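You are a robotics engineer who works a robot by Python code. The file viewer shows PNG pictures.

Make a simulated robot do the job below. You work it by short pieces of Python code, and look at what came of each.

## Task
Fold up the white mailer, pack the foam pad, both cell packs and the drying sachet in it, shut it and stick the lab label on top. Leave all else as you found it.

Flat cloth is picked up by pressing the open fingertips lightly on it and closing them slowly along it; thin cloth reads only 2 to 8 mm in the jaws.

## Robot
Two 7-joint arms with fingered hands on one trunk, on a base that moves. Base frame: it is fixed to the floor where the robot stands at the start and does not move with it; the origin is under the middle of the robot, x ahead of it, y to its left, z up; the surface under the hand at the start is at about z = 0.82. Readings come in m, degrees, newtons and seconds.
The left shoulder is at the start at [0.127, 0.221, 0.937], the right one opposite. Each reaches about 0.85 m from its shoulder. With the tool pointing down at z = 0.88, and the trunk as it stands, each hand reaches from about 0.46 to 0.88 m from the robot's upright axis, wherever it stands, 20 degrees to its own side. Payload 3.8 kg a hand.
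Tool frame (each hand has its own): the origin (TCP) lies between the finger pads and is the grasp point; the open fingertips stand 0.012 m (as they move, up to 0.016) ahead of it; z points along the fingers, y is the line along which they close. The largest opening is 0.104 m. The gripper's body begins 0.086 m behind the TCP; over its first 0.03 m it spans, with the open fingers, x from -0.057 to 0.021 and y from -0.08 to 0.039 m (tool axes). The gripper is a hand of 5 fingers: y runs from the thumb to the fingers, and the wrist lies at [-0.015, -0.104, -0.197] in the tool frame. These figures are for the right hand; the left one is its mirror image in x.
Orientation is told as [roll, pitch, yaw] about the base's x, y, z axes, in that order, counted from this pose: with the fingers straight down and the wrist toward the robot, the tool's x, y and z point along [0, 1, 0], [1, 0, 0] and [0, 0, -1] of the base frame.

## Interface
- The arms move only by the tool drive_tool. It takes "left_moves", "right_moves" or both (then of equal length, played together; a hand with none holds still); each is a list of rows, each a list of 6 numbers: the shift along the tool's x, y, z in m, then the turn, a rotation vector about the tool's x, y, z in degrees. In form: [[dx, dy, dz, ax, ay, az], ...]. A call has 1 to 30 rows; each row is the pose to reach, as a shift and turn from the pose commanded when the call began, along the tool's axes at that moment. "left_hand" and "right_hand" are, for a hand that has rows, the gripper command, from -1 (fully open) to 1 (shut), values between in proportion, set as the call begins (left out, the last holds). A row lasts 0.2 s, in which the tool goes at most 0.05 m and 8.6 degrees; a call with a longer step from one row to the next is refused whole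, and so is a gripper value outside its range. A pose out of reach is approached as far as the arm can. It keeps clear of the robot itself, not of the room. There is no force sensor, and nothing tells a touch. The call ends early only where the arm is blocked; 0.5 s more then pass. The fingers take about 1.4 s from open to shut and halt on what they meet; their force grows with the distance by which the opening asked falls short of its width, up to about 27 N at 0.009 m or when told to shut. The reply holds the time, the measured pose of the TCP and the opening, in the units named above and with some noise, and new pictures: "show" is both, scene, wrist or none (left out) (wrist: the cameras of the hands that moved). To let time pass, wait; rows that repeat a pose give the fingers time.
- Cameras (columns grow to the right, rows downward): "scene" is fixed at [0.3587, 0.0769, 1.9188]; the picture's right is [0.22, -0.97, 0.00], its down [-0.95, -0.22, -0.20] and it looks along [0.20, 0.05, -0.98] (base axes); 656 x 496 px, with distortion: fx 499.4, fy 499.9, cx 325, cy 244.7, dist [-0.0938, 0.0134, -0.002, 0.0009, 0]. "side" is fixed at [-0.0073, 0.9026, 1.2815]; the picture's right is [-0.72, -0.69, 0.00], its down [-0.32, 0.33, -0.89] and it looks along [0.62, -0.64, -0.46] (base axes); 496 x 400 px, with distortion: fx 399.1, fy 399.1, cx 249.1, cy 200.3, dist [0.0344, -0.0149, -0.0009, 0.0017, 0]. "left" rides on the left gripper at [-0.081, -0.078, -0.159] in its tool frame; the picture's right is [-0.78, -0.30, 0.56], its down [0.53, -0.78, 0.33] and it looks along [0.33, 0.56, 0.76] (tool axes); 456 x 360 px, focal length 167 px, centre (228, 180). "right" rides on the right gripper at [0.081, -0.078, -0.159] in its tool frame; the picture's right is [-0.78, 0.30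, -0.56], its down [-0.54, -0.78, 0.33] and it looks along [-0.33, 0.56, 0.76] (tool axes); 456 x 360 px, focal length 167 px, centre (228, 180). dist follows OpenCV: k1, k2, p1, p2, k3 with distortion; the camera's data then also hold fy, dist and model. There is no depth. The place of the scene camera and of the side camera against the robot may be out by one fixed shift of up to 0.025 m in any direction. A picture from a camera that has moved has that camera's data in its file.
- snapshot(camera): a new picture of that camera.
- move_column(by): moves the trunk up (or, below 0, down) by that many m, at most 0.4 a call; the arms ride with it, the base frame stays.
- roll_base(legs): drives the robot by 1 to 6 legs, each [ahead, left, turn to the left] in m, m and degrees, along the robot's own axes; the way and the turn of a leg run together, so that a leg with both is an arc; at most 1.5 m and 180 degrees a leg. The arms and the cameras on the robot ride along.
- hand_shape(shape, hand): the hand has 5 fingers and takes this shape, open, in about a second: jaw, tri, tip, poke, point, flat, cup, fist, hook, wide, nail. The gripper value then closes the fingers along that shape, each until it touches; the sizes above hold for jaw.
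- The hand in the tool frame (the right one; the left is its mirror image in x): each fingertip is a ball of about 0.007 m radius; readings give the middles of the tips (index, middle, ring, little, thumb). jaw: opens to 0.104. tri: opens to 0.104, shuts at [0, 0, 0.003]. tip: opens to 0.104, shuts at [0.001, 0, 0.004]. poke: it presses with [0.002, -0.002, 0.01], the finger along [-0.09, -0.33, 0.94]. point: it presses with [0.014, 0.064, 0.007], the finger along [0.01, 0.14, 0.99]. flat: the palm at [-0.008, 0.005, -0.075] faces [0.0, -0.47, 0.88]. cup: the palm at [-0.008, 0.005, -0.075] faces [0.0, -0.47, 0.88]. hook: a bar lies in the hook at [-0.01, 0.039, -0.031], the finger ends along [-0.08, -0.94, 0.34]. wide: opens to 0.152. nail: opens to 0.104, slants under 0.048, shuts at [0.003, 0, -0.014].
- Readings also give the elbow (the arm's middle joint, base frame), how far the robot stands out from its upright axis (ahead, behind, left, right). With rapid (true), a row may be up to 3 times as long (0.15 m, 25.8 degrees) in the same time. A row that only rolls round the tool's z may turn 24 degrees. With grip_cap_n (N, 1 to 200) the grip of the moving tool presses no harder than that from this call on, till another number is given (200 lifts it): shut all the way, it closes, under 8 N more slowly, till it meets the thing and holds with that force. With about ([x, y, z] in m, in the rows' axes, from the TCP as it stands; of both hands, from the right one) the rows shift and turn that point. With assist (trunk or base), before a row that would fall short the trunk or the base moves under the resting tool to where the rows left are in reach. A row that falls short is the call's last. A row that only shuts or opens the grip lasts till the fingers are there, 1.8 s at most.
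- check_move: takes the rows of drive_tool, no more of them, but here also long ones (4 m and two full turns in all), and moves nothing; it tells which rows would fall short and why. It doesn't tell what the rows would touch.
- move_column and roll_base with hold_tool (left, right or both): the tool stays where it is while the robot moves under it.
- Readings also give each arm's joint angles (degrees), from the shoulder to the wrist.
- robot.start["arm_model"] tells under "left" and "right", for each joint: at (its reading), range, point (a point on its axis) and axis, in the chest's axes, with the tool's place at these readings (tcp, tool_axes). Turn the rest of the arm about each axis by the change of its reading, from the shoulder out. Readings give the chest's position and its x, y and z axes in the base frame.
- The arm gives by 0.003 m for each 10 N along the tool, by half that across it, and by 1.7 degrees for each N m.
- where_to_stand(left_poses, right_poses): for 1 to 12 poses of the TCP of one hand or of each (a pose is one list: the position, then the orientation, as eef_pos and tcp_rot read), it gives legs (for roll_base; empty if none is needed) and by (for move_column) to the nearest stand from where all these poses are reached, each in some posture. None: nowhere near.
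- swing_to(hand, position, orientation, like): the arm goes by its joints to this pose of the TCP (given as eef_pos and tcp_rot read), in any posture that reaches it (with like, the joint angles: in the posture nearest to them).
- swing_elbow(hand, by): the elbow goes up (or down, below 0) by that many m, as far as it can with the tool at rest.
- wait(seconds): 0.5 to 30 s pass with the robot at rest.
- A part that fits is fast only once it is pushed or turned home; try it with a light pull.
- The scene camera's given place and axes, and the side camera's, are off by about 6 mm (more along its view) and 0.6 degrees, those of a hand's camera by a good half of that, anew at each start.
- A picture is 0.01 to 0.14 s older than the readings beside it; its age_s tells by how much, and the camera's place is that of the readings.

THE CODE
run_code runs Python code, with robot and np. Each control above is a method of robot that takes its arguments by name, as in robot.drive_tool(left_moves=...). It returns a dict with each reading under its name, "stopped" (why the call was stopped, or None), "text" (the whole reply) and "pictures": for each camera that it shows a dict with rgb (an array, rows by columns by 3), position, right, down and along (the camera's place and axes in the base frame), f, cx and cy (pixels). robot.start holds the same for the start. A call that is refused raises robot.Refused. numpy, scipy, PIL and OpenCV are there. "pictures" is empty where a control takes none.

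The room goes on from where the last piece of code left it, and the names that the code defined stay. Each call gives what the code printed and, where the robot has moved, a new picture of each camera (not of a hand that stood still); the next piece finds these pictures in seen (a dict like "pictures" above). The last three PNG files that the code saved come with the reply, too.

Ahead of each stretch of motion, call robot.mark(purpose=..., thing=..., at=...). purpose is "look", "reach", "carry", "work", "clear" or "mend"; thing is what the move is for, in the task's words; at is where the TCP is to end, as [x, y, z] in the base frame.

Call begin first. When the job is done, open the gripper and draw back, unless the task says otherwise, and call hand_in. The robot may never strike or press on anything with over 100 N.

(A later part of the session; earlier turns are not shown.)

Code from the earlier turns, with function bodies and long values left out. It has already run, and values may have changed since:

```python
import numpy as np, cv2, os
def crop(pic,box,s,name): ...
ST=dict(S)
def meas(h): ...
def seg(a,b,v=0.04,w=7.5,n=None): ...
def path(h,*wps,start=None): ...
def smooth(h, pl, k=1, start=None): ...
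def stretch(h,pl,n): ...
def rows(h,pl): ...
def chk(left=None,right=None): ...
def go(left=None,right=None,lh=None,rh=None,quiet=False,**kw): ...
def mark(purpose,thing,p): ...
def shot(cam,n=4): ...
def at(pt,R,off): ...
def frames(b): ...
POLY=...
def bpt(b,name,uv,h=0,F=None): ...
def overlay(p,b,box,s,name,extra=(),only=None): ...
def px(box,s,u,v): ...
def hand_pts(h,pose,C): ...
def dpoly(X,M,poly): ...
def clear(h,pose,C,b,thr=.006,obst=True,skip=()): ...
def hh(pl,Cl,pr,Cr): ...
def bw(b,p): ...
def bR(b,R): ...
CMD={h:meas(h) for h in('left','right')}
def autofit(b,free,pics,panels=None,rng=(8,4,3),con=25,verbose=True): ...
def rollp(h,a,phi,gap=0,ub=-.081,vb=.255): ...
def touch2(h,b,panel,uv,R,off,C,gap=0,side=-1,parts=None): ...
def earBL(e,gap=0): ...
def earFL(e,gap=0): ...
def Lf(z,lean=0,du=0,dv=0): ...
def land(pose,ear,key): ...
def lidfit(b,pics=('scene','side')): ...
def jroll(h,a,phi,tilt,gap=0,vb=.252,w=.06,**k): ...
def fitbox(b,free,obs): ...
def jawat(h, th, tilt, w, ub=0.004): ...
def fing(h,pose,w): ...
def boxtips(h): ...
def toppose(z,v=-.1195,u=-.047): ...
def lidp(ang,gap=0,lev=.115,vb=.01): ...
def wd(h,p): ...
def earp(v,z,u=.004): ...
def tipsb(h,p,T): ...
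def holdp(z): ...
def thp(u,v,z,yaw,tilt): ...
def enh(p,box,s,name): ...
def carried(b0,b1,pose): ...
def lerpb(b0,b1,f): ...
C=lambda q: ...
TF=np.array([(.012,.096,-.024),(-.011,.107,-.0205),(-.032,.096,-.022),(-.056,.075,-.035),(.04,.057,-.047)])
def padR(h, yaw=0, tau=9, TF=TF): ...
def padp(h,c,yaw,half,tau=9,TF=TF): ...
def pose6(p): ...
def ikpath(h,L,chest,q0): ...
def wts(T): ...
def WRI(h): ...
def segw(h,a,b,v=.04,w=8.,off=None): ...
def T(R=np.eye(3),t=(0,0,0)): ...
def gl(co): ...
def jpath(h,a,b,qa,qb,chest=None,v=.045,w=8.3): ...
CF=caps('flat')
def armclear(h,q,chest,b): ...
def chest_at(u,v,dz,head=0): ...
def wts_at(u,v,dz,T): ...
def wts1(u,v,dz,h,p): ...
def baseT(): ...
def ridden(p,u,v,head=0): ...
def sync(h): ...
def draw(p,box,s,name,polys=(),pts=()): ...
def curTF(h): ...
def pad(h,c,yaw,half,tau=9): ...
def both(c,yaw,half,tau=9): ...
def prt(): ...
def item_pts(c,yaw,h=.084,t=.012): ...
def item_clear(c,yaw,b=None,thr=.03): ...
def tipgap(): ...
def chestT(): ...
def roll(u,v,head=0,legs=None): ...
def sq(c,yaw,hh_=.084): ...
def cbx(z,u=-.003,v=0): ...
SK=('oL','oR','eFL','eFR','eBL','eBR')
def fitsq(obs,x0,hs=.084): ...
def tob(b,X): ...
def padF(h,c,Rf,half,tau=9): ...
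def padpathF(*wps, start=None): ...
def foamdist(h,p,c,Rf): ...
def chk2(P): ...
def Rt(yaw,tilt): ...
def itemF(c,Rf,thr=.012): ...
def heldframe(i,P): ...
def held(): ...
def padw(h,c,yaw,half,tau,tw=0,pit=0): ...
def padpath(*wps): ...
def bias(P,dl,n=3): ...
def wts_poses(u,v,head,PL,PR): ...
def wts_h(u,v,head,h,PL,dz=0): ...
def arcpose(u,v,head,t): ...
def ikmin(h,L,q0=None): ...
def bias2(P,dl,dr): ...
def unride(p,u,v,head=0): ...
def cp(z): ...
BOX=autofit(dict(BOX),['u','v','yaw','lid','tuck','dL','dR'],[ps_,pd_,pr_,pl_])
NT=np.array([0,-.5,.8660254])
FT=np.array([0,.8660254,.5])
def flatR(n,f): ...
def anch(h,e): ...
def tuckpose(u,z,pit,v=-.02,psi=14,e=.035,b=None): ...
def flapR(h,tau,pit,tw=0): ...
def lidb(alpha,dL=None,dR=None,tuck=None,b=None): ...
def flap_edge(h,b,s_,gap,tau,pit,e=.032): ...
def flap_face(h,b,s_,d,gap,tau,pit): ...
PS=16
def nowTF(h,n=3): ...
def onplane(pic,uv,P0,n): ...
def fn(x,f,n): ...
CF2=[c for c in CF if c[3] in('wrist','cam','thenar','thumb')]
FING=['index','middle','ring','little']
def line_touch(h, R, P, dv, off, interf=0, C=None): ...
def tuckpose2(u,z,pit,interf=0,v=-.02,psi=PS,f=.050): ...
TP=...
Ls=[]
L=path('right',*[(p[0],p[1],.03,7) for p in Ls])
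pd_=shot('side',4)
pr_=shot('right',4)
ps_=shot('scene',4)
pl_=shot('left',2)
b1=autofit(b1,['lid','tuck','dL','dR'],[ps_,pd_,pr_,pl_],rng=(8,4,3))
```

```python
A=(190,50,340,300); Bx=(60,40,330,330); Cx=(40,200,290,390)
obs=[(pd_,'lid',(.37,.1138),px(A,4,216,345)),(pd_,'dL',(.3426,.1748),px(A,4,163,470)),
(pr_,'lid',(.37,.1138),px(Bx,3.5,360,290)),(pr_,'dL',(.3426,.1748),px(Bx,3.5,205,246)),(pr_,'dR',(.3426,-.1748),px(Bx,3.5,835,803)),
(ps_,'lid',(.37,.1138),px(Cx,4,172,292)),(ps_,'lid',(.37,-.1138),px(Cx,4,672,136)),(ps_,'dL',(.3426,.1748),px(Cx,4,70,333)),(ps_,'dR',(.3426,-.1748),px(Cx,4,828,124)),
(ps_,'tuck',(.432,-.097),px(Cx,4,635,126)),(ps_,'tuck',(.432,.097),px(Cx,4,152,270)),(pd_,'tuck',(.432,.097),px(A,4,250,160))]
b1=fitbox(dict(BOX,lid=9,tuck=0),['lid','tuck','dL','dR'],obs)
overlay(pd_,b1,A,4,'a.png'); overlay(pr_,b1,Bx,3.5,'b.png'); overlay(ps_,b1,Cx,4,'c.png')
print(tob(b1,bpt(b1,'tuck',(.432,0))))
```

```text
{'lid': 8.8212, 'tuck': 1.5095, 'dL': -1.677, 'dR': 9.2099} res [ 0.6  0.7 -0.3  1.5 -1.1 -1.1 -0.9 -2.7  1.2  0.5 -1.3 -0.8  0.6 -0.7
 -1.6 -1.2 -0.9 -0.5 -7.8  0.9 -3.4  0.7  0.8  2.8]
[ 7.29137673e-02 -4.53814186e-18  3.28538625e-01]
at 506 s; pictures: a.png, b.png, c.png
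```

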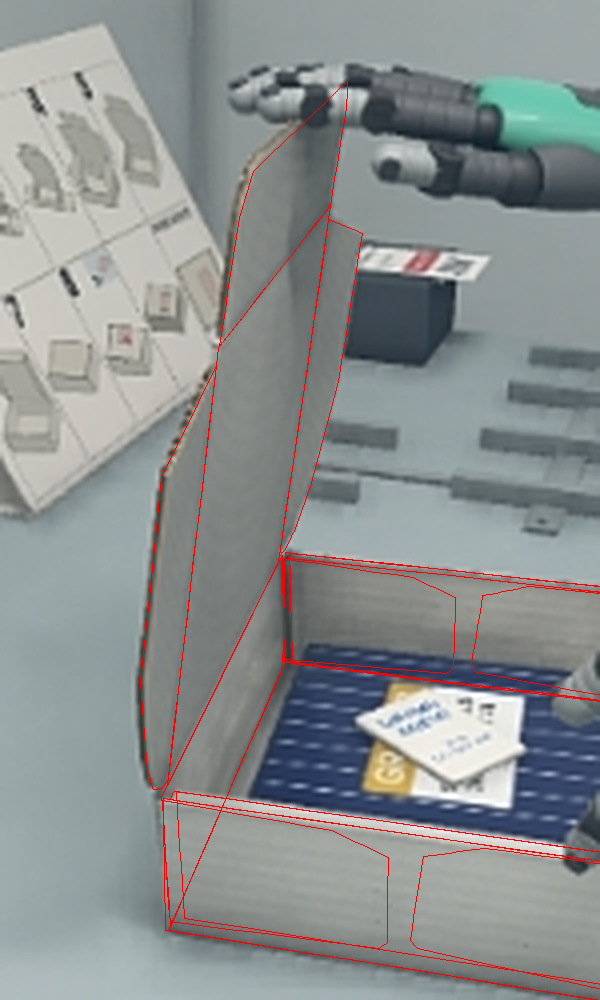

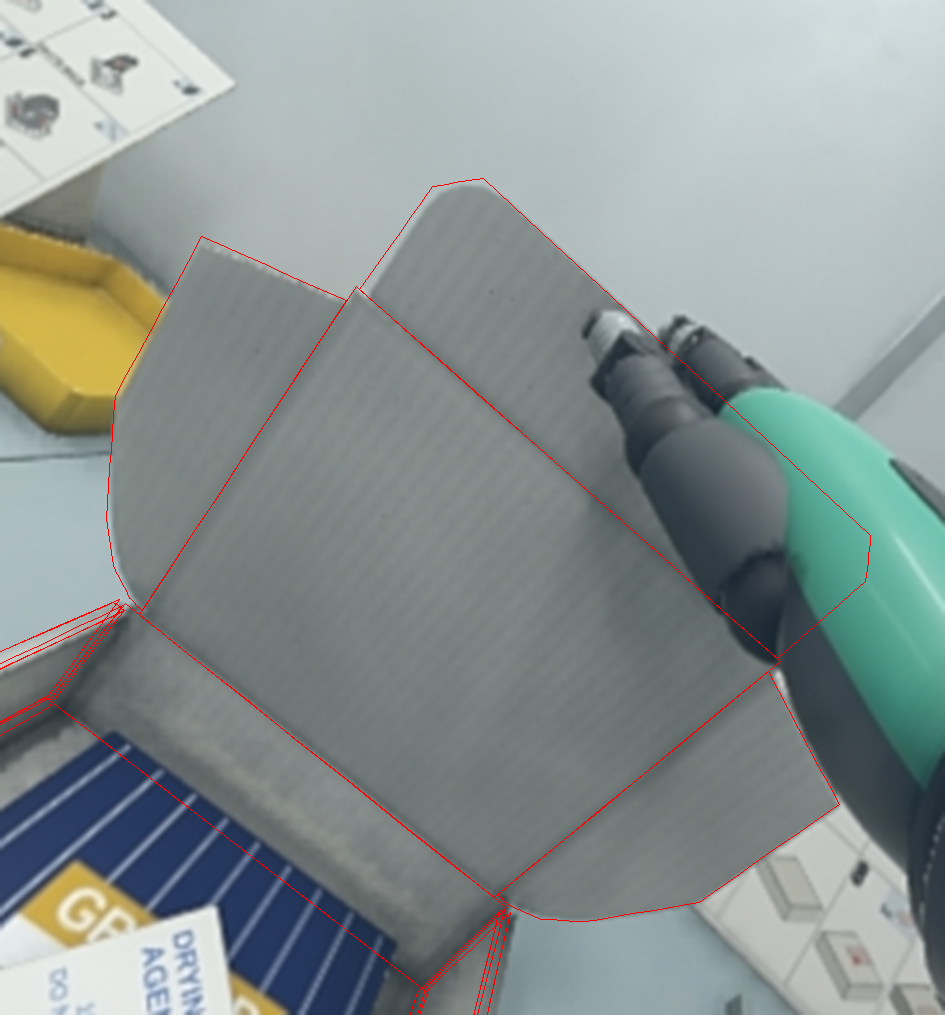

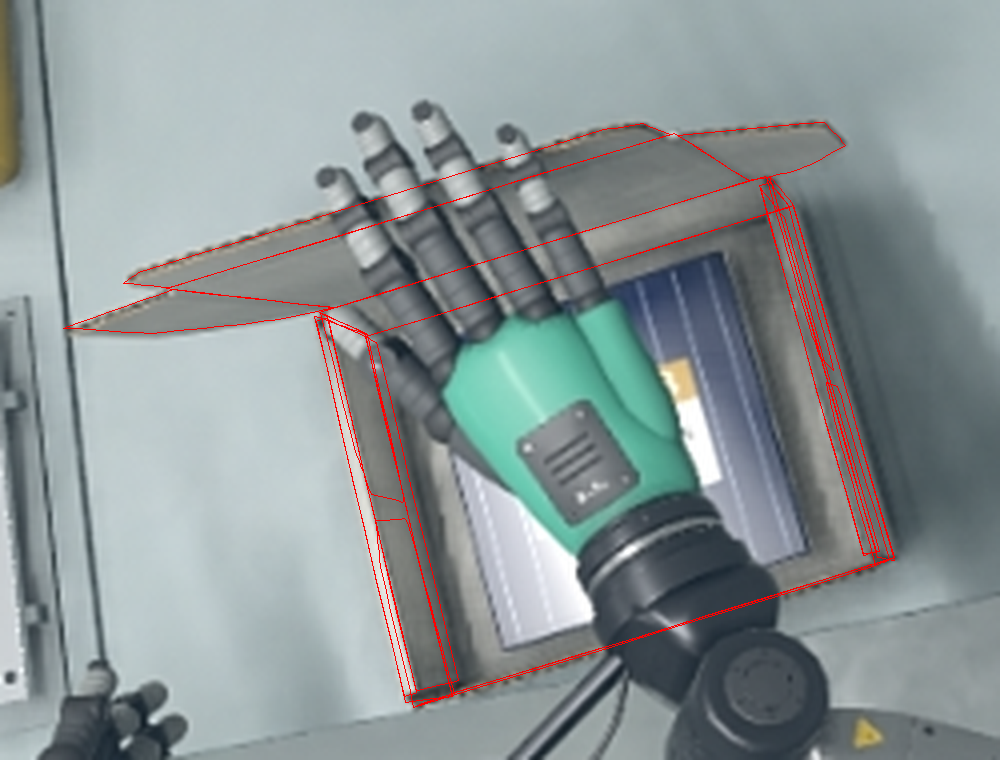

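```python
mark('mend','white mailer lid tuck',tuckpose2(.080,.322,-6)[0][0])
L=path('right',(*tuckpose2(.080,.322,-6)[0],.009,7)); go(right=L); prt()
def lidpush(b,gap,v=.08,s_=.15,tau=22,pit=15):
    R=bR(b,flapR('left',tau,pit)); return at(bpt(b,'lid',(.171+s_,v),.0015+.007+gap),R,TF[1]*[-1,1,1])
Lp=lidpush(b1,.035); print(Lp[0],hh(Lp,CF2,CMD['right'],CF2),hh(lidpush(b1,-.02),CF2,tuckpose2(.079,.305,-9)[0],CF2))
for q0 in([33,37,-21,100,-91,47,-127],[60,50,-60,115,-100,40,-100],[33,37,-21,90,89,-47,53]):
    print(ikmin('left',[Lp,lidpush(b1,-.02)],q0))
print(ST['left_joint angles'])
print(robot.check_move(left_moves=rows('left',seg(CMD['left'],Lp)))['text'])
```

```text
t 507.2
right at [-0.037  -0.0037  1.0809] off mm [-1.8 -1.2  7.6] deg [ 0.3 -1.7  0. ] w 0.0959 q [51.7, 35.3, -55.4, 115.8, 7.8, -55.7, 50.5] elb [-0.38 -0.36  1.08]
   tips tool [0.0113, 0.093, -0.0226] [0.0413, 0.0556, -0.0475] W [[0.0138, 0.0313, 1.1549], [-0.0389, 0.0426, 1.1509]]
left [[-0.1597, 0.2254, 0.9617], [-0.1764, 0.2276, 0.9425], [-0.2017, 0.2268, 0.9427], [-0.2305, 0.2281, 0.9559]] 
    defl [[1.4, 0.9, -1.2], [0.3, -0.3, 0.1], [-1.2, -0.1, -1.7], [0.2, 1.6, -2.2]]
right [[0.0138, 0.0313, 1.1549], [0.0332, 0.0158, 1.1577], [0.033, -0.0089, 1.1588], [0.0174, -0.0383, 1.1546]] 
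    defl [[0.3, -2.0, 0.4], [0.6, -2.1, 3.3], [-0.8, 0.4, -0.1], [0.3, -1.2, 1.0]]
[-0.13063122  0.05477665  1.06685443] (72, 'thumb', 'thumb') (57, 'thumb', 'thumb')
[([8, 39, -20, 128, -138, 35, -84], array([-0.53 ,  0.407,  1.004])), ([19, 38, -24, 117, -131, 34, -88], array([-0.484,  0.401,  1.013]))]
[([25, 59, -42, 128, -157, 23, -48], array([-0.491,  0.47 ,  1.086])), ([39, 56, -50, 117, -146, 20, -55], array([-0.454,  0.46 ,  1.097]))]
[([8, 40, -20, 128, 41, -35, 97], array([-0.529,  0.41 ,  1.006])), ([20, 39, -25, 117, 49, -34, 93], array([-0.483,  0.404,  1.015]))]
[88.7, 82.0, -94.0, 135.4, -102.6, 53.6, -39.7]
every row is in reach
left fingertips at the last pose, as now bent (base frame): [[0.357, 0.456, 1.06], [0.361, 0.458, 1.035], [0.347, 0.455, 1.016], [0.317, 0.452, 1.001], [0.321, 0.451, 1.1]]
at 507 s; pictures: scene, right, side
```

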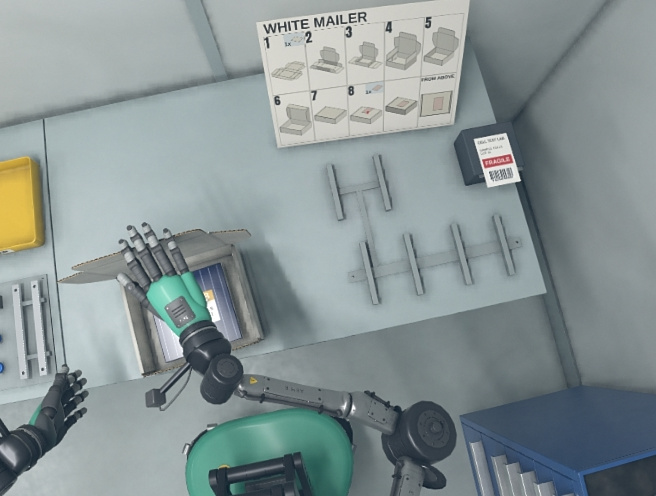

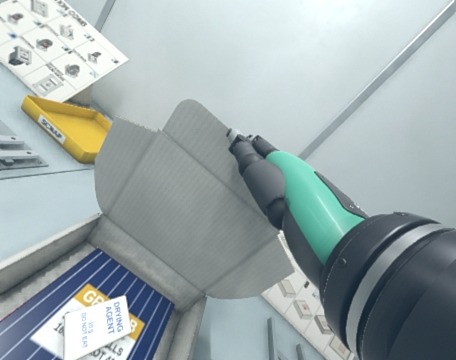

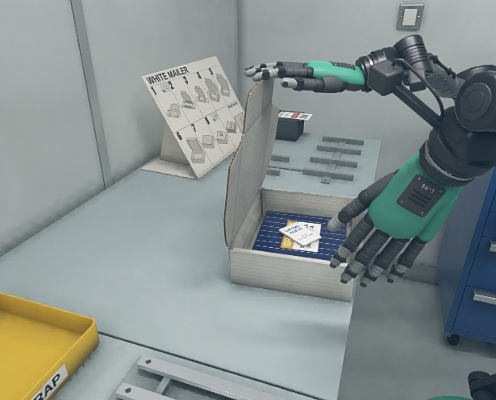

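```python
def flap_edge2(h,b,s_,tau,pit,interf=0,f=.052):
    s=1 if h=='left' else -1; k='dL' if s>0 else 'dR'
    R=bR(b,flapR(h,tau,pit)); P=bpt(b,k,(.171+s_,s*.1748)); dv=frames(b)[k][:3,0]
    return line_touch(h,R,P,dv,fn(-.011,f,-.064)*[-s,1,1],interf)
bT=lidb(98,-1,9.5,105)
seqL=[Lp,lidpush(b1,-.02),lidpush(b1,.02)]
e0=flap_edge2('left',bT,.13,15,15,-.012)[0]
seqL+=[(e0[0]+bR(BOX,np.eye(3))@[-.06,0,0],e0[1]),e0]
for ph,tau in((0,15),(30,8),(60,0)): seqL.append(flap_edge2('left',lidb(98,ph,9.5,105),.13,tau,15)[0])
for al,pit in((98,15),(70,12),(50,8),(38,4)): seqL.append(flap_face('left',lidb(al,100,100,55),.145,.033,0,5,pit))
print(robot.check_move(left_moves=rows('left',seqL))['text'])
for q0 in(None,):
    full=path('left',*[(p[0],p[1],.02,5) for p in seqL]); q=ikmin('left',full)
    for x in q[::4]: print(x)
full=path('left',(*Lp,.045,8.3))
for p in full: print(tob(BOX,p[0]).round(3),clear('left',p,CF2,b1,.03,skip=SK),hh(p,CF2,meas('right'),CF2))
```

```text
every row is in reach
left fingertips at the last pose, as now bent (base frame): [[0.271, 0.447, 0.977], [0.278, 0.452, 0.953], [0.268, 0.446, 0.932], [0.244, 0.435, 0.912], [0.231, 0.428, 1.009]]
([88, 82, -94, 136, -107, 50, -39], array([-0.504,  0.515,  1.224]))
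([84, 79, -96, 137, -132, 35, -31], array([-0.49 ,  0.51 ,  1.216]))
([73, 72, -91, 132, -169, 25, -12], array([-0.465,  0.499,  1.192]))
([68, 65, -86, 121, -184, 18, -5], array([-0.436,  0.481,  1.171]))
([64, 68, -83, 124, -189, 19, -2], array([-0.455,  0.49 ,  1.169]))
([55, 73, -75, 120, -198, 14, 7], array([-0.482,  0.501,  1.169]))
([62, 66, -79, 106, -194, 7, 5], array([-0.449,  0.486,  1.163]))
([61, 63, -81, 120, -193, 35, 4], array([-0.44 ,  0.478,  1.153]))
([61, 61, -82, 127, -193, 43, 1], array([-0.431,  0.471,  1.147]))
([50, 63, -84, 134, -213, 49, 9], array([-0.458,  0.477,  1.126]))
([38, 60, -90, 127, -241, 55, 21], array([-0.475,  0.467,  1.091]))
[-0.103  0.135  0.204] {} (160, 'wrist', 'cam')
[-0.095  0.12   0.211] {} (151, 'wrist', 'cam')
[-0.086  0.105  0.218] {} (142, 'wrist', 'cam')
[-0.078  0.089  0.225] {} (132, 'thenar', 'cam')
[-0.07   0.074  0.232] {} (120, 'thumb', 'thumb')
[-0.062  0.059  0.239] {} (98, 'thumb', 'thumb')
[-0.053  0.043  0.245] {} (76, 'thumb', 'thumb')
at 507 s; pictures: scene, side
```

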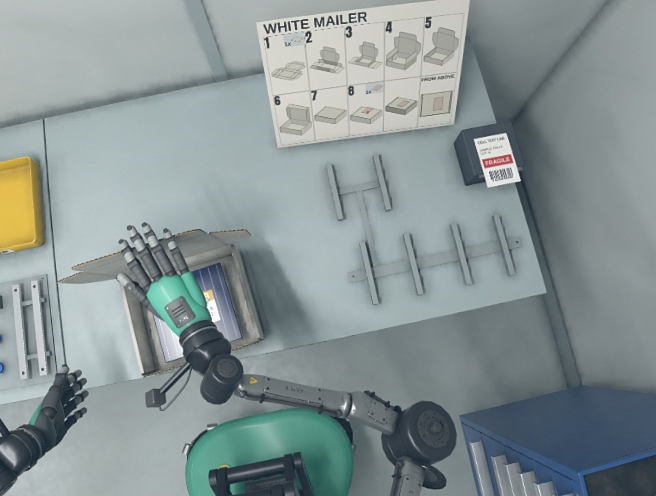

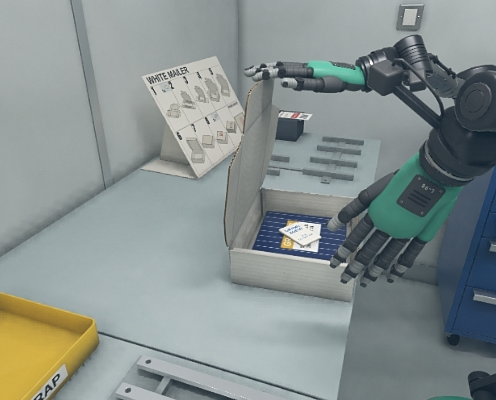

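```python
LL=path('left',(*Lp,.045,8.3),(*lidpush(b1,.016),.02,8),(*lidpush(b1,.004),.02,8),(*lidpush(b1,-.004),.02,8),(*lidpush(b1,-.010),.02,8),(*lidpush(b1,-.015),.02,8))
n=len(LL)
RR=seg(CMD['right'],tuckpose2(.081,.325,-6)[0],n=2); RR+=[RR[-1]]*(n-4)+[tuckpose2(.081,.322,-6)[0],tuckpose2(.081,.316,-6)[0]]
print(chk2({'left':LL,'right':RR}))
mark('work','white mailer lid tuck',RR[-1][0])
go(left=LL,right=RR); prt()
pd_=shot('side',4); pr_=shot('right',4); ps_=shot('scene',4); pl_=shot('left',4)
crop(pd_,(190,20,340,170),6,'a.png'); crop(pr_,Bx,3.5,'b.png'); crop(pl_,(0,0,456,360),2.2,'c.png'); print(boxtips('right'),boxtips('left'))
```

```text
every row is in reach
True
t 510.4
left at [-0.0818  0.0587  1.0734] off mm [-0.6 -1.   0.8] deg [-0.   0.4  0.2] w 0.0961 q [38.2, 56.7, -50.1, 118.5, -148.1, 21.1, -52.9] elb [-0.45  0.46  1.1 ]
   tips tool [-0.0124, 0.0959, -0.0242] [-0.0415, 0.057, -0.0466] W [[0.0062, 0.1051, 1.0663], [-0.0279, 0.115, 1.1063]]
right at [-0.0349 -0.0023  1.0736] off mm [-0.6  0.1  6.3] deg [ 0.1 -1.3  0.1] w 0.0 q [52.0, 35.7, -56.4, 115.1, 7.9, -54.9, 51.1] elb [-0.38 -0.36  1.08]
   tips tool [0.0118, 0.0988, -0.0279] [0.0413, 0.0556, -0.0475] W [[0.0173, 0.0344, 1.1549], [-0.0364, 0.0443, 1.1435]]
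left [[0.0062, 0.1051, 1.0663], [0.0087, 0.1029, 1.0401], [-0.0051, 0.1084, 1.0217], [-0.0321, 0.1176, 1.0077]] 
    defl [[1.4, 0.9, -1.2], [-1.0, -2.4, 1.8], [-1.2, -0.1, -1.7], [0.2, 1.6, -2.2]]
right [[0.0173, 0.0344, 1.1549], [0.0348, 0.0176, 1.154], [0.0352, -0.0071, 1.1526], [0.0201, -0.0361, 1.1537]] 
    defl [[0.8, 3.8, -4.9], [0.8, -0.4, -0.5], [-0.8, 0.9, -1.5], [0.4, 2.9, -4.2]]
[[ 0.092   0.0083  0.3334]
 [ 0.1078 -0.0101  0.3325]
 [ 0.1057 -0.0348  0.3311]
 [ 0.0878 -0.0621  0.3322]
 [ 0.0395  0.0235  0.322 ]] [[0.088  0.0797 0.2448]
 [0.0902 0.0774 0.2186]
 [0.077  0.0842 0.2002]
 [0.0511 0.096  0.1862]
 [0.055  0.093  0.2848]]
at 510 s; pictures: scene, right, left, side, a.png, b.png, c.png
```

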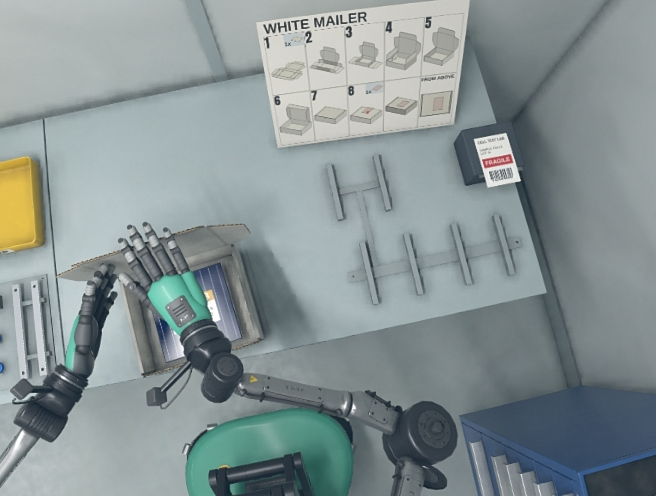

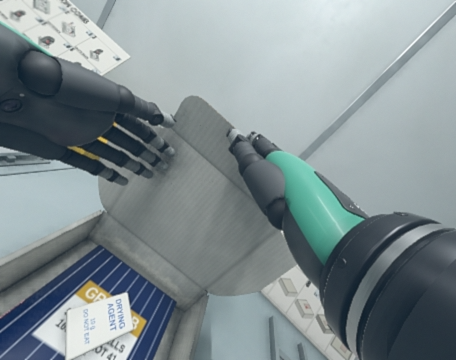

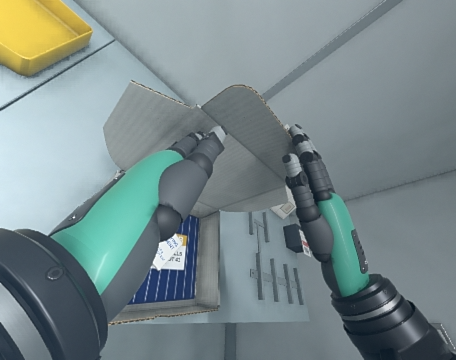

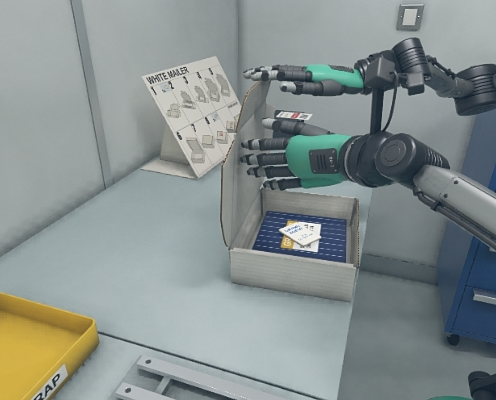

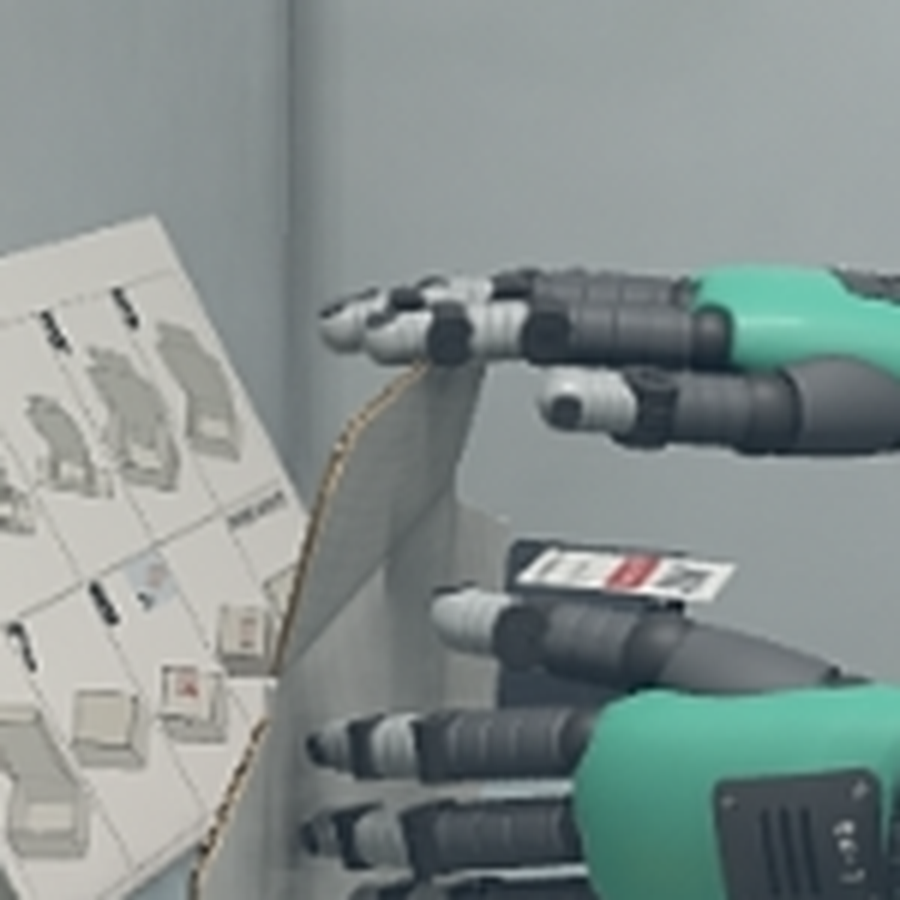

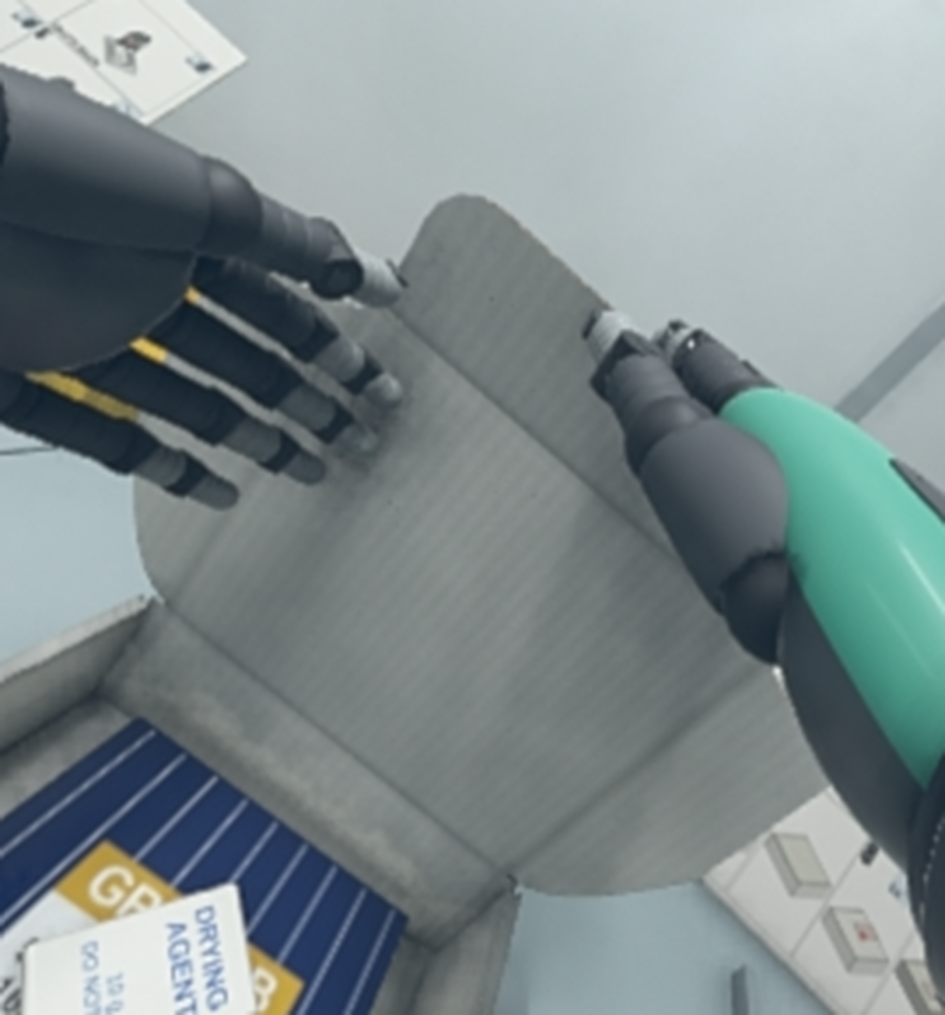

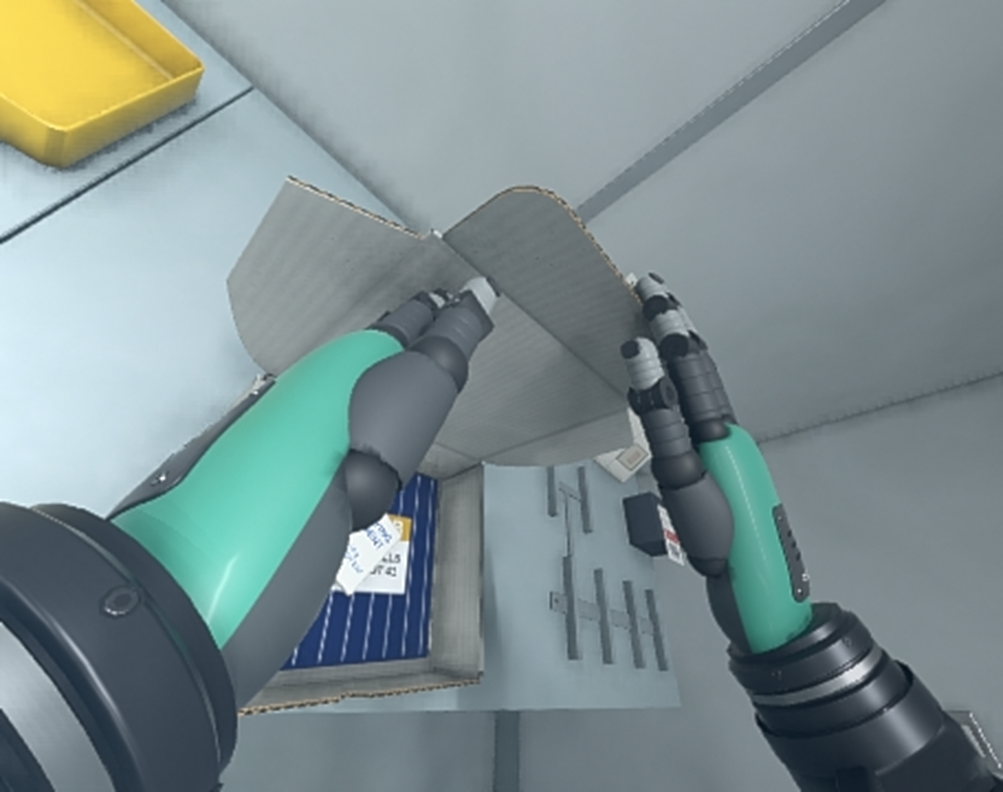

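```python
A2=(190,20,340,170); F0=(0,0,456,360)
obs=[(pd_,'lid',(.37,.1138),px(A2,6,272,683)),(pd_,'lid',(.37,-.1138),px(A2,6,457,492)),(pd_,'dL',(.3426,.1748),px(A2,6,197,875)),(pd_,'dR',(.3426,-.1748),px(A2,6,507,520)),
(pl_,'lid',(.37,.1138),px(F0,2.2,436,232)),(pl_,'dL',(.3426,.1748),px(F0,2.2,290,179)),(pl_,'tuck',(.427,.104),px(F0,2.2,528,186)),(pd_,'tuck',(.427,.104),px(A2,6,340,450)),(pr_,'tuck',(.427,.104),px(Bx,3.5,465,196))]
b2=fitbox(dict(b1,lid=4,tuck=14),['lid','tuck','dL','dR'],obs)
overlay(pd_,b2,A,4,'a.png'); overlay(pl_,b2,F0,2.2,'b.png'); overlay(ps_,b2,Cx,4,'c.png')
print(tob(b2,bpt(b2,'tuck',(.432,0))),tob(b2,bpt(b2,'lid',(.32,0))))
```

```text
{'lid': 4.8581, 'tuck': 13.8066, 'dL': 1.2572, 'dR': 7.8184} res [ 0.3  1.7 -0.2 -1.6  1.6  2.1 -0.1  0.5 -0.9 -2.5 -3.5 -4.2  3.7 -2.5
  1.2  2.5 -2.8 -3.1]
[ 7.78259708e-02 -8.05976001e-19  3.27725819e-01] [ 9.75637656e-02 -2.61897059e-18  2.18294188e-01]
at 510 s; pictures: a.png, b.png, c.png
```

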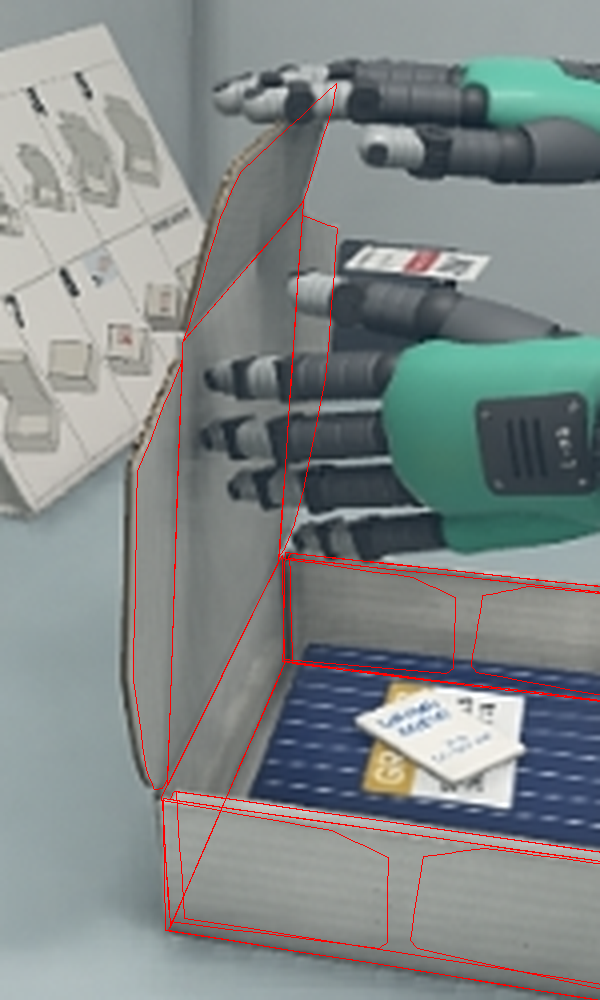

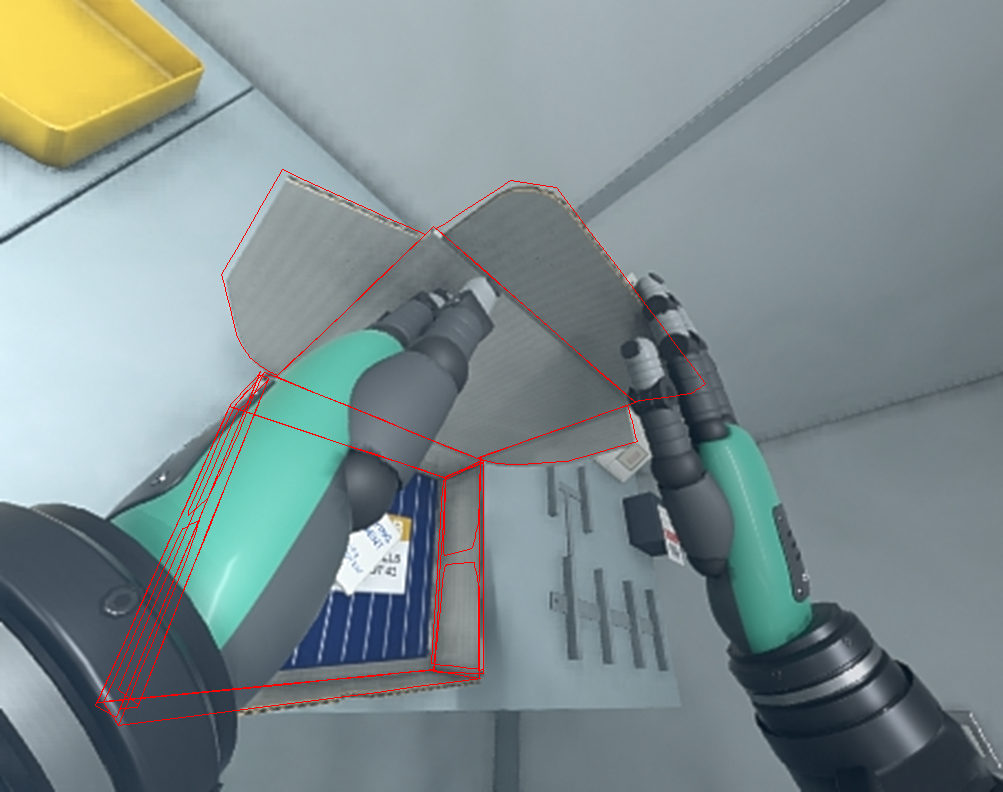

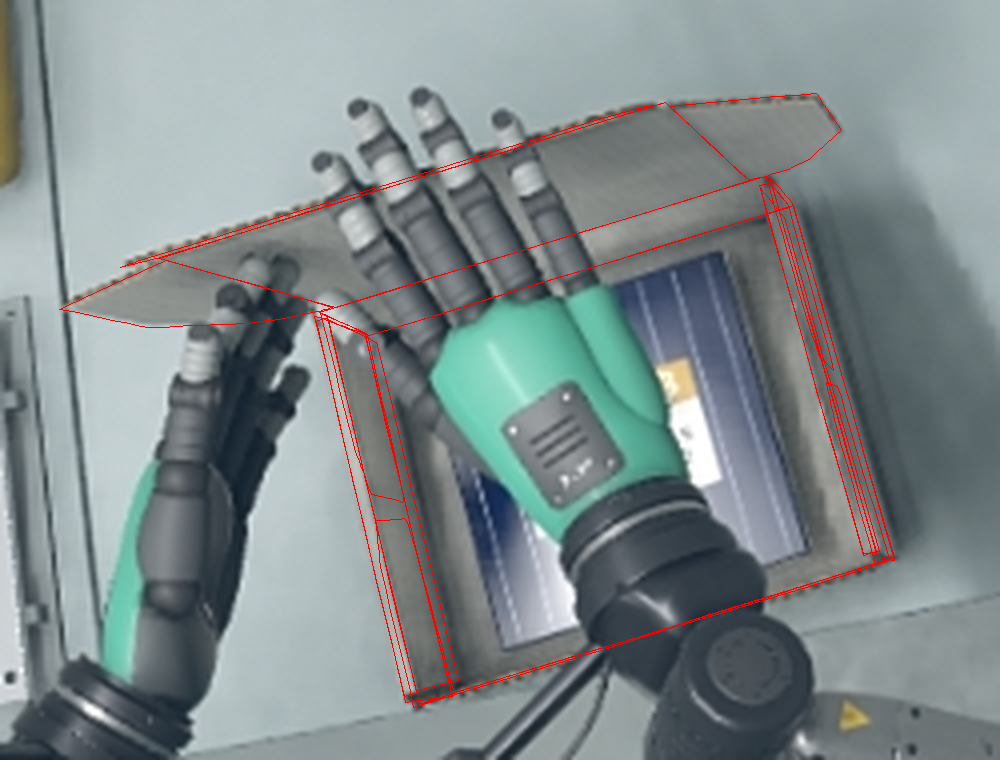

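```python
LL=[lidpush(b1,g) for g in(-.020,-.025,-.029,-.029)]
RR=[tuckpose2(.081,z,p)[0] for z,p in((.315,-6),(.312,-7),(.308,-8),(.301,-9))]
go(left=LL,right=RR); prt()
pd_=shot('side',4); pl_=shot('left',4); ps_=shot('scene',2); pr_=shot('right',2)
crop(pd_,A2,6,'a.png'); crop(pl_,F0,2.2,'c.png'); print(boxtips('right'),boxtips('left'))
```

```text
t 511.7
left at [-0.0677  0.0604  1.0745] off mm [-0.3 -0.7  0.4] deg [-0.3  0.3 -0.1] w 0.0961 q [42.0, 56.0, -52.7, 115.4, -144.6, 19.7, -55.4] elb [-0.44  0.46  1.1 ]
   tips tool [-0.0124, 0.0959, -0.0242] [-0.0415, 0.057, -0.0466] W [[0.0206, 0.1062, 1.0674], [-0.0136, 0.1164, 1.1073]]
right at [-0.031  -0.0016  1.0535] off mm [-0.5  0.4  3.4] deg [ 0.  -0.9  0.2] w 0.096 q [48.1, 35.5, -56.8, 114.0, 0.7, -50.7, 53.4] elb [-0.39 -0.36  1.07]
   tips tool [0.0123, 0.0934, -0.0219] [0.0413, 0.0556, -0.0475] W [[0.017, 0.0347, 1.1292], [-0.0358, 0.0446, 1.1234]]
left [[0.0206, 0.1062, 1.0674], [0.0268, 0.106, 1.0425], [0.0094, 0.1094, 1.0228], [-0.0175, 0.1186, 1.0087]] 
    defl [[1.4, 0.9, -1.2], [0.9, 1.3, 0.4], [-1.2, -0.1, -1.7], [0.2, 1.6, -2.2]]
right [[0.017, 0.0347, 1.1292], [0.0349, 0.018, 1.1371], [0.0342, -0.0059, 1.1353], [0.0207, -0.0365, 1.1285]] 
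    defl [[1.3, -1.6, 1.1], [0.8, -0.4, -0.5], [0.5, 0.2, -1.8], [-0.1, -1.8, 1.6]]
[[ 0.0917  0.0086  0.3077]
 [ 0.1079 -0.0098  0.3156]
 [ 0.1048 -0.0334  0.3138]
 [ 0.0883 -0.0626  0.307 ]
 [ 0.0401  0.0238  0.3019]] [[0.1024 0.0794 0.2459]
 [0.1086 0.0787 0.221 ]
 [0.0916 0.0837 0.2013]
 [0.0658 0.0956 0.1872]
 [0.0694 0.093  0.2858]]
at 512 s; pictures: scene, right, left, side, a.png, c.png
```

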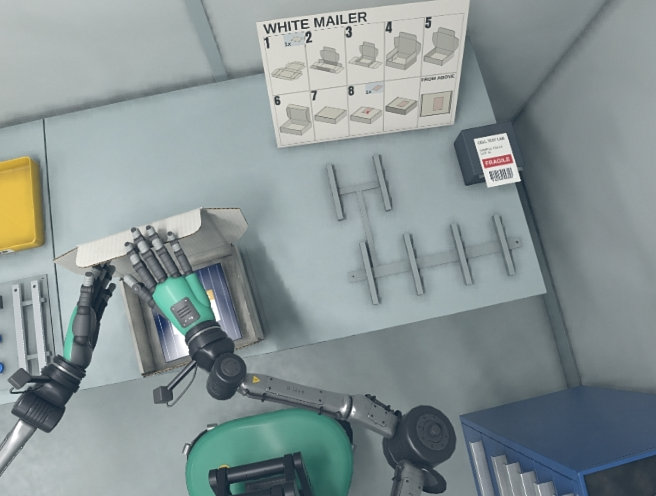

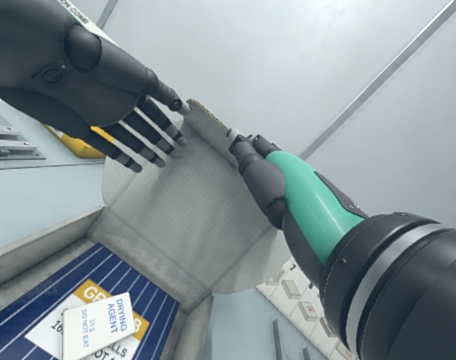

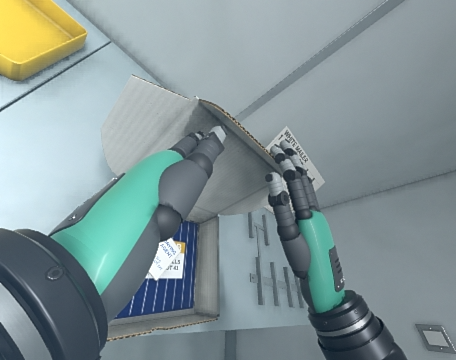

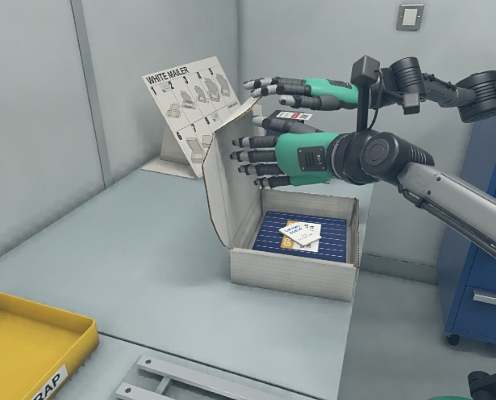

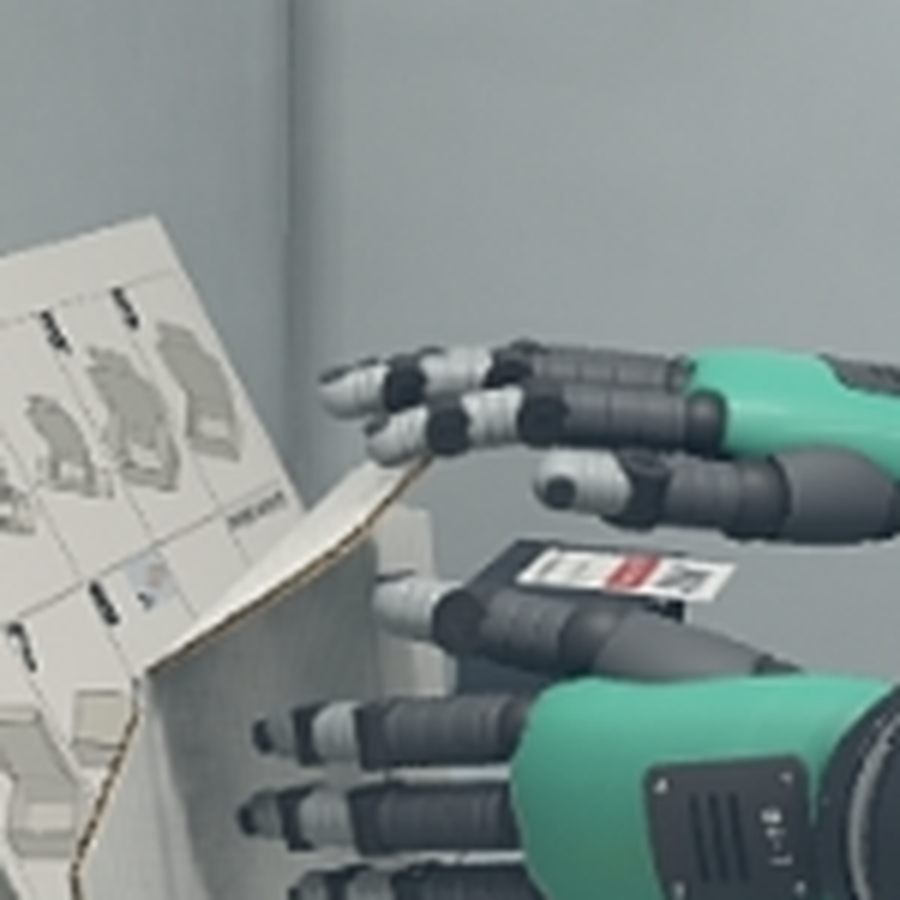

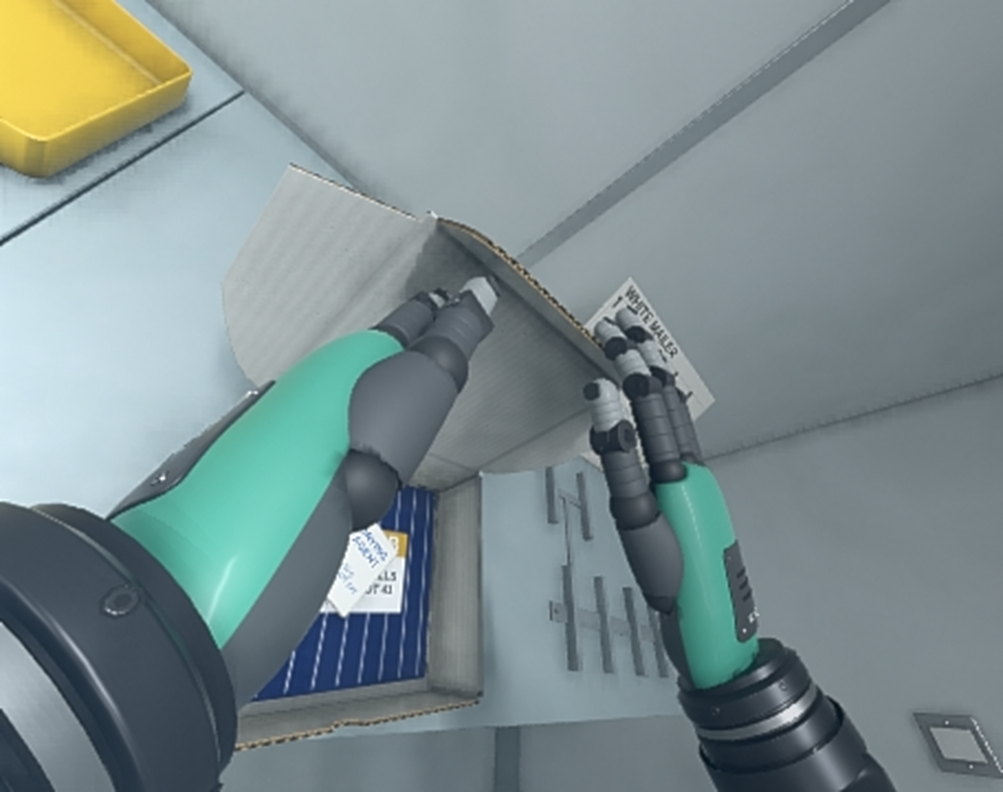

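```python
def trace(h,pose,n,b,panel,interf=0,parts=FING,C=None,back=.03):
    # slide the pose along n (from `back` behind) till the parts touch the panel
    C=C or CF2; F=frames(b); s=-back
    for _ in range(25):
        X,r,N=hand_pts(h,(pose[0]+n*s,pose[1]),C); m=np.isin(N,parts); d=dpoly(X[m],F[panel],POLY[panel])-r[m]; s+=d.min()
        if abs(d.min())<1e-5: break
    return (pose[0]+n*(s+interf),pose[1]),N[m][d.argmin()],tob(b,X[m][d.argmin()]).round(3)
print(dpoly(np.array([bpt(BOX,'lid',(.27,0),.01)]),frames(BOX)['lid'],POLY['lid']))
def flapc(h,b,s_,tau,pit,interf=0,f=.052,full=False):
    s=1 if h=='left' else -1; k='dL' if s>0 else 'dR'
    R=bR(b,flapR(h,tau,pit)); p=at(bpt(b,k,(.171+s_,s*.1748)),R,fn(-.011,f,-.069)*[-s,1,1])
    o=trace(h,p,R@NT,b,k,interf); return o if full else o[0]
bT=lidb(98,-1,9.5,105)
for ph,tau in((-1,22),(15,20),(30,15),(45,8),(60,2),(80,-4),(100,-4)):
    o=flapc('left',lidb(98,ph,9.5,105),.128,tau,12,full=True); print(ph,tob(BOX,o[0][0]).round(4),o[1:],clear('left',o[0],CF2,lidb(98,ph,9.5,105),.012,skip=SK),hh(o[0],CF2,tuckpose2(.078,.256,-14)[0],CF2))
Rb=bR(BOX,np.eye(3))
eL=flapc('left',bT,.128,22,12,-.014)
p0,R0_=CMD['left']
LL=path('left',(p0+Rb@[-.022,.022,-.004],R0_,.04,8),(eL[0]+Rb@[-.055,.008,0],eL[1],.04,8),(eL[0]+Rb@[-.02,.008,0],eL[1],.04,8),(eL[0],eL[1],.04,8))
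LL=smooth('left',stretch('left',LL,8),1)
RR=[tuckpose2(u,z,p)[0] for u,z,p in((.081,.301,-9),(.081,.298,-9.5),(.081,.290,-10.5),(.080,.281,-11.5),(.079,.272,-12.5),(.078,.264,-13.5),(.078,.258,-14),(.078,.255,-14))]
for i,(p,q) in enumerate(zip(LL,RR)):
    bb=lidb(97.5,-1,9.5,[60,62,70,80,88,96,102,105][i]); print(tob(BOX,p[0]).round(3),clear('left',p,CF2,bb,.015,skip=SK),hh(p,CF2,q,CF2))
print(chk2({'left':LL,'right':RR}))
```

```text
[0.01]
-1 [0.0533 0.1317 0.2176] (np.str_('index'), array([0.134, 0.181, 0.217])) {'ring/dL': 1, 'middle/dL': 4, 'index/dL': 0, 'little/dL': 2} (155, 'thumb', 'thumb')
15 [0.0382 0.1273 0.22  ] (np.str_('index'), array([0.117, 0.179, 0.219])) {'ring/dL': 1, 'middle/dL': 4, 'index/dL': 0, 'little/dL': 2} (147, 'thumb', 'thumb')
30 [0.0278 0.1153 0.222 ] (np.str_('index'), array([0.102, 0.174, 0.222])) {'ring/dL': 1, 'middle/dL': 4, 'index/dL': 0, 'little/dL': 1} (136, 'thumb', 'thumb')
45 [0.022  0.0978 0.2238] (np.str_('index'), array([0.088, 0.165, 0.223])) {'ring/dL': 0, 'middle/dL': 4, 'index/dL': 0, 'little/dL': 1} (121, 'thumb', 'thumb')
60 [0.0189 0.0798 0.2251] (np.str_('ring'), array([0.07 , 0.154, 0.182])) {'ring/dL': 0, 'middle/dL': 4, 'index/dL': 0, 'little/dL': 1} (105, 'wrist', 'cam')
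80 [0.0185 0.0583 0.2261] (np.str_('ring'), array([0.078, 0.13 , 0.179])) {'ring/dL': 0, 'middle/dL': 5, 'index/dL': 0, 'little/dL': 1} (72, 'wrist', 'cam')
100 [0.0181 0.0435 0.2261] (np.str_('index'), array([0.085, 0.116, 0.222])) {'ring/dL': 0, 'middle/dL': 2, 'index/dL': 0, 'little/dL': 5} (58, 'wrist', 'cam')
[-0.003  0.061  0.249] {} (72, 'thumb', 'thumb')
[-0.007  0.08   0.243] {} (91, 'thumb', 'thumb')
[-0.005  0.102  0.236] {} (112, 'thumb', 'thumb')
[-0.001  0.124  0.228] {} (134, 'thumb', 'thumb')
[0.006 0.142 0.221] {'middle/dL': 10} (153, 'thumb', 'thumb')
[0.022 0.15  0.218] {'ring/dL': 11, 'middle/dL': 4, 'index/dL': 8} (164, 'thumb', 'thumb')
[0.042 0.15  0.218] {'ring/dL': 7, 'middle/dL': 12, 'index/dL': 5} (168, 'thumb', 'thumb')
[0.059 0.145 0.218] {'little/dL': 12, 'index/dL': 14} (169, 'thumb', 'thumb')
every row is in reach
True
at 512 s; pictures: scene, side
```

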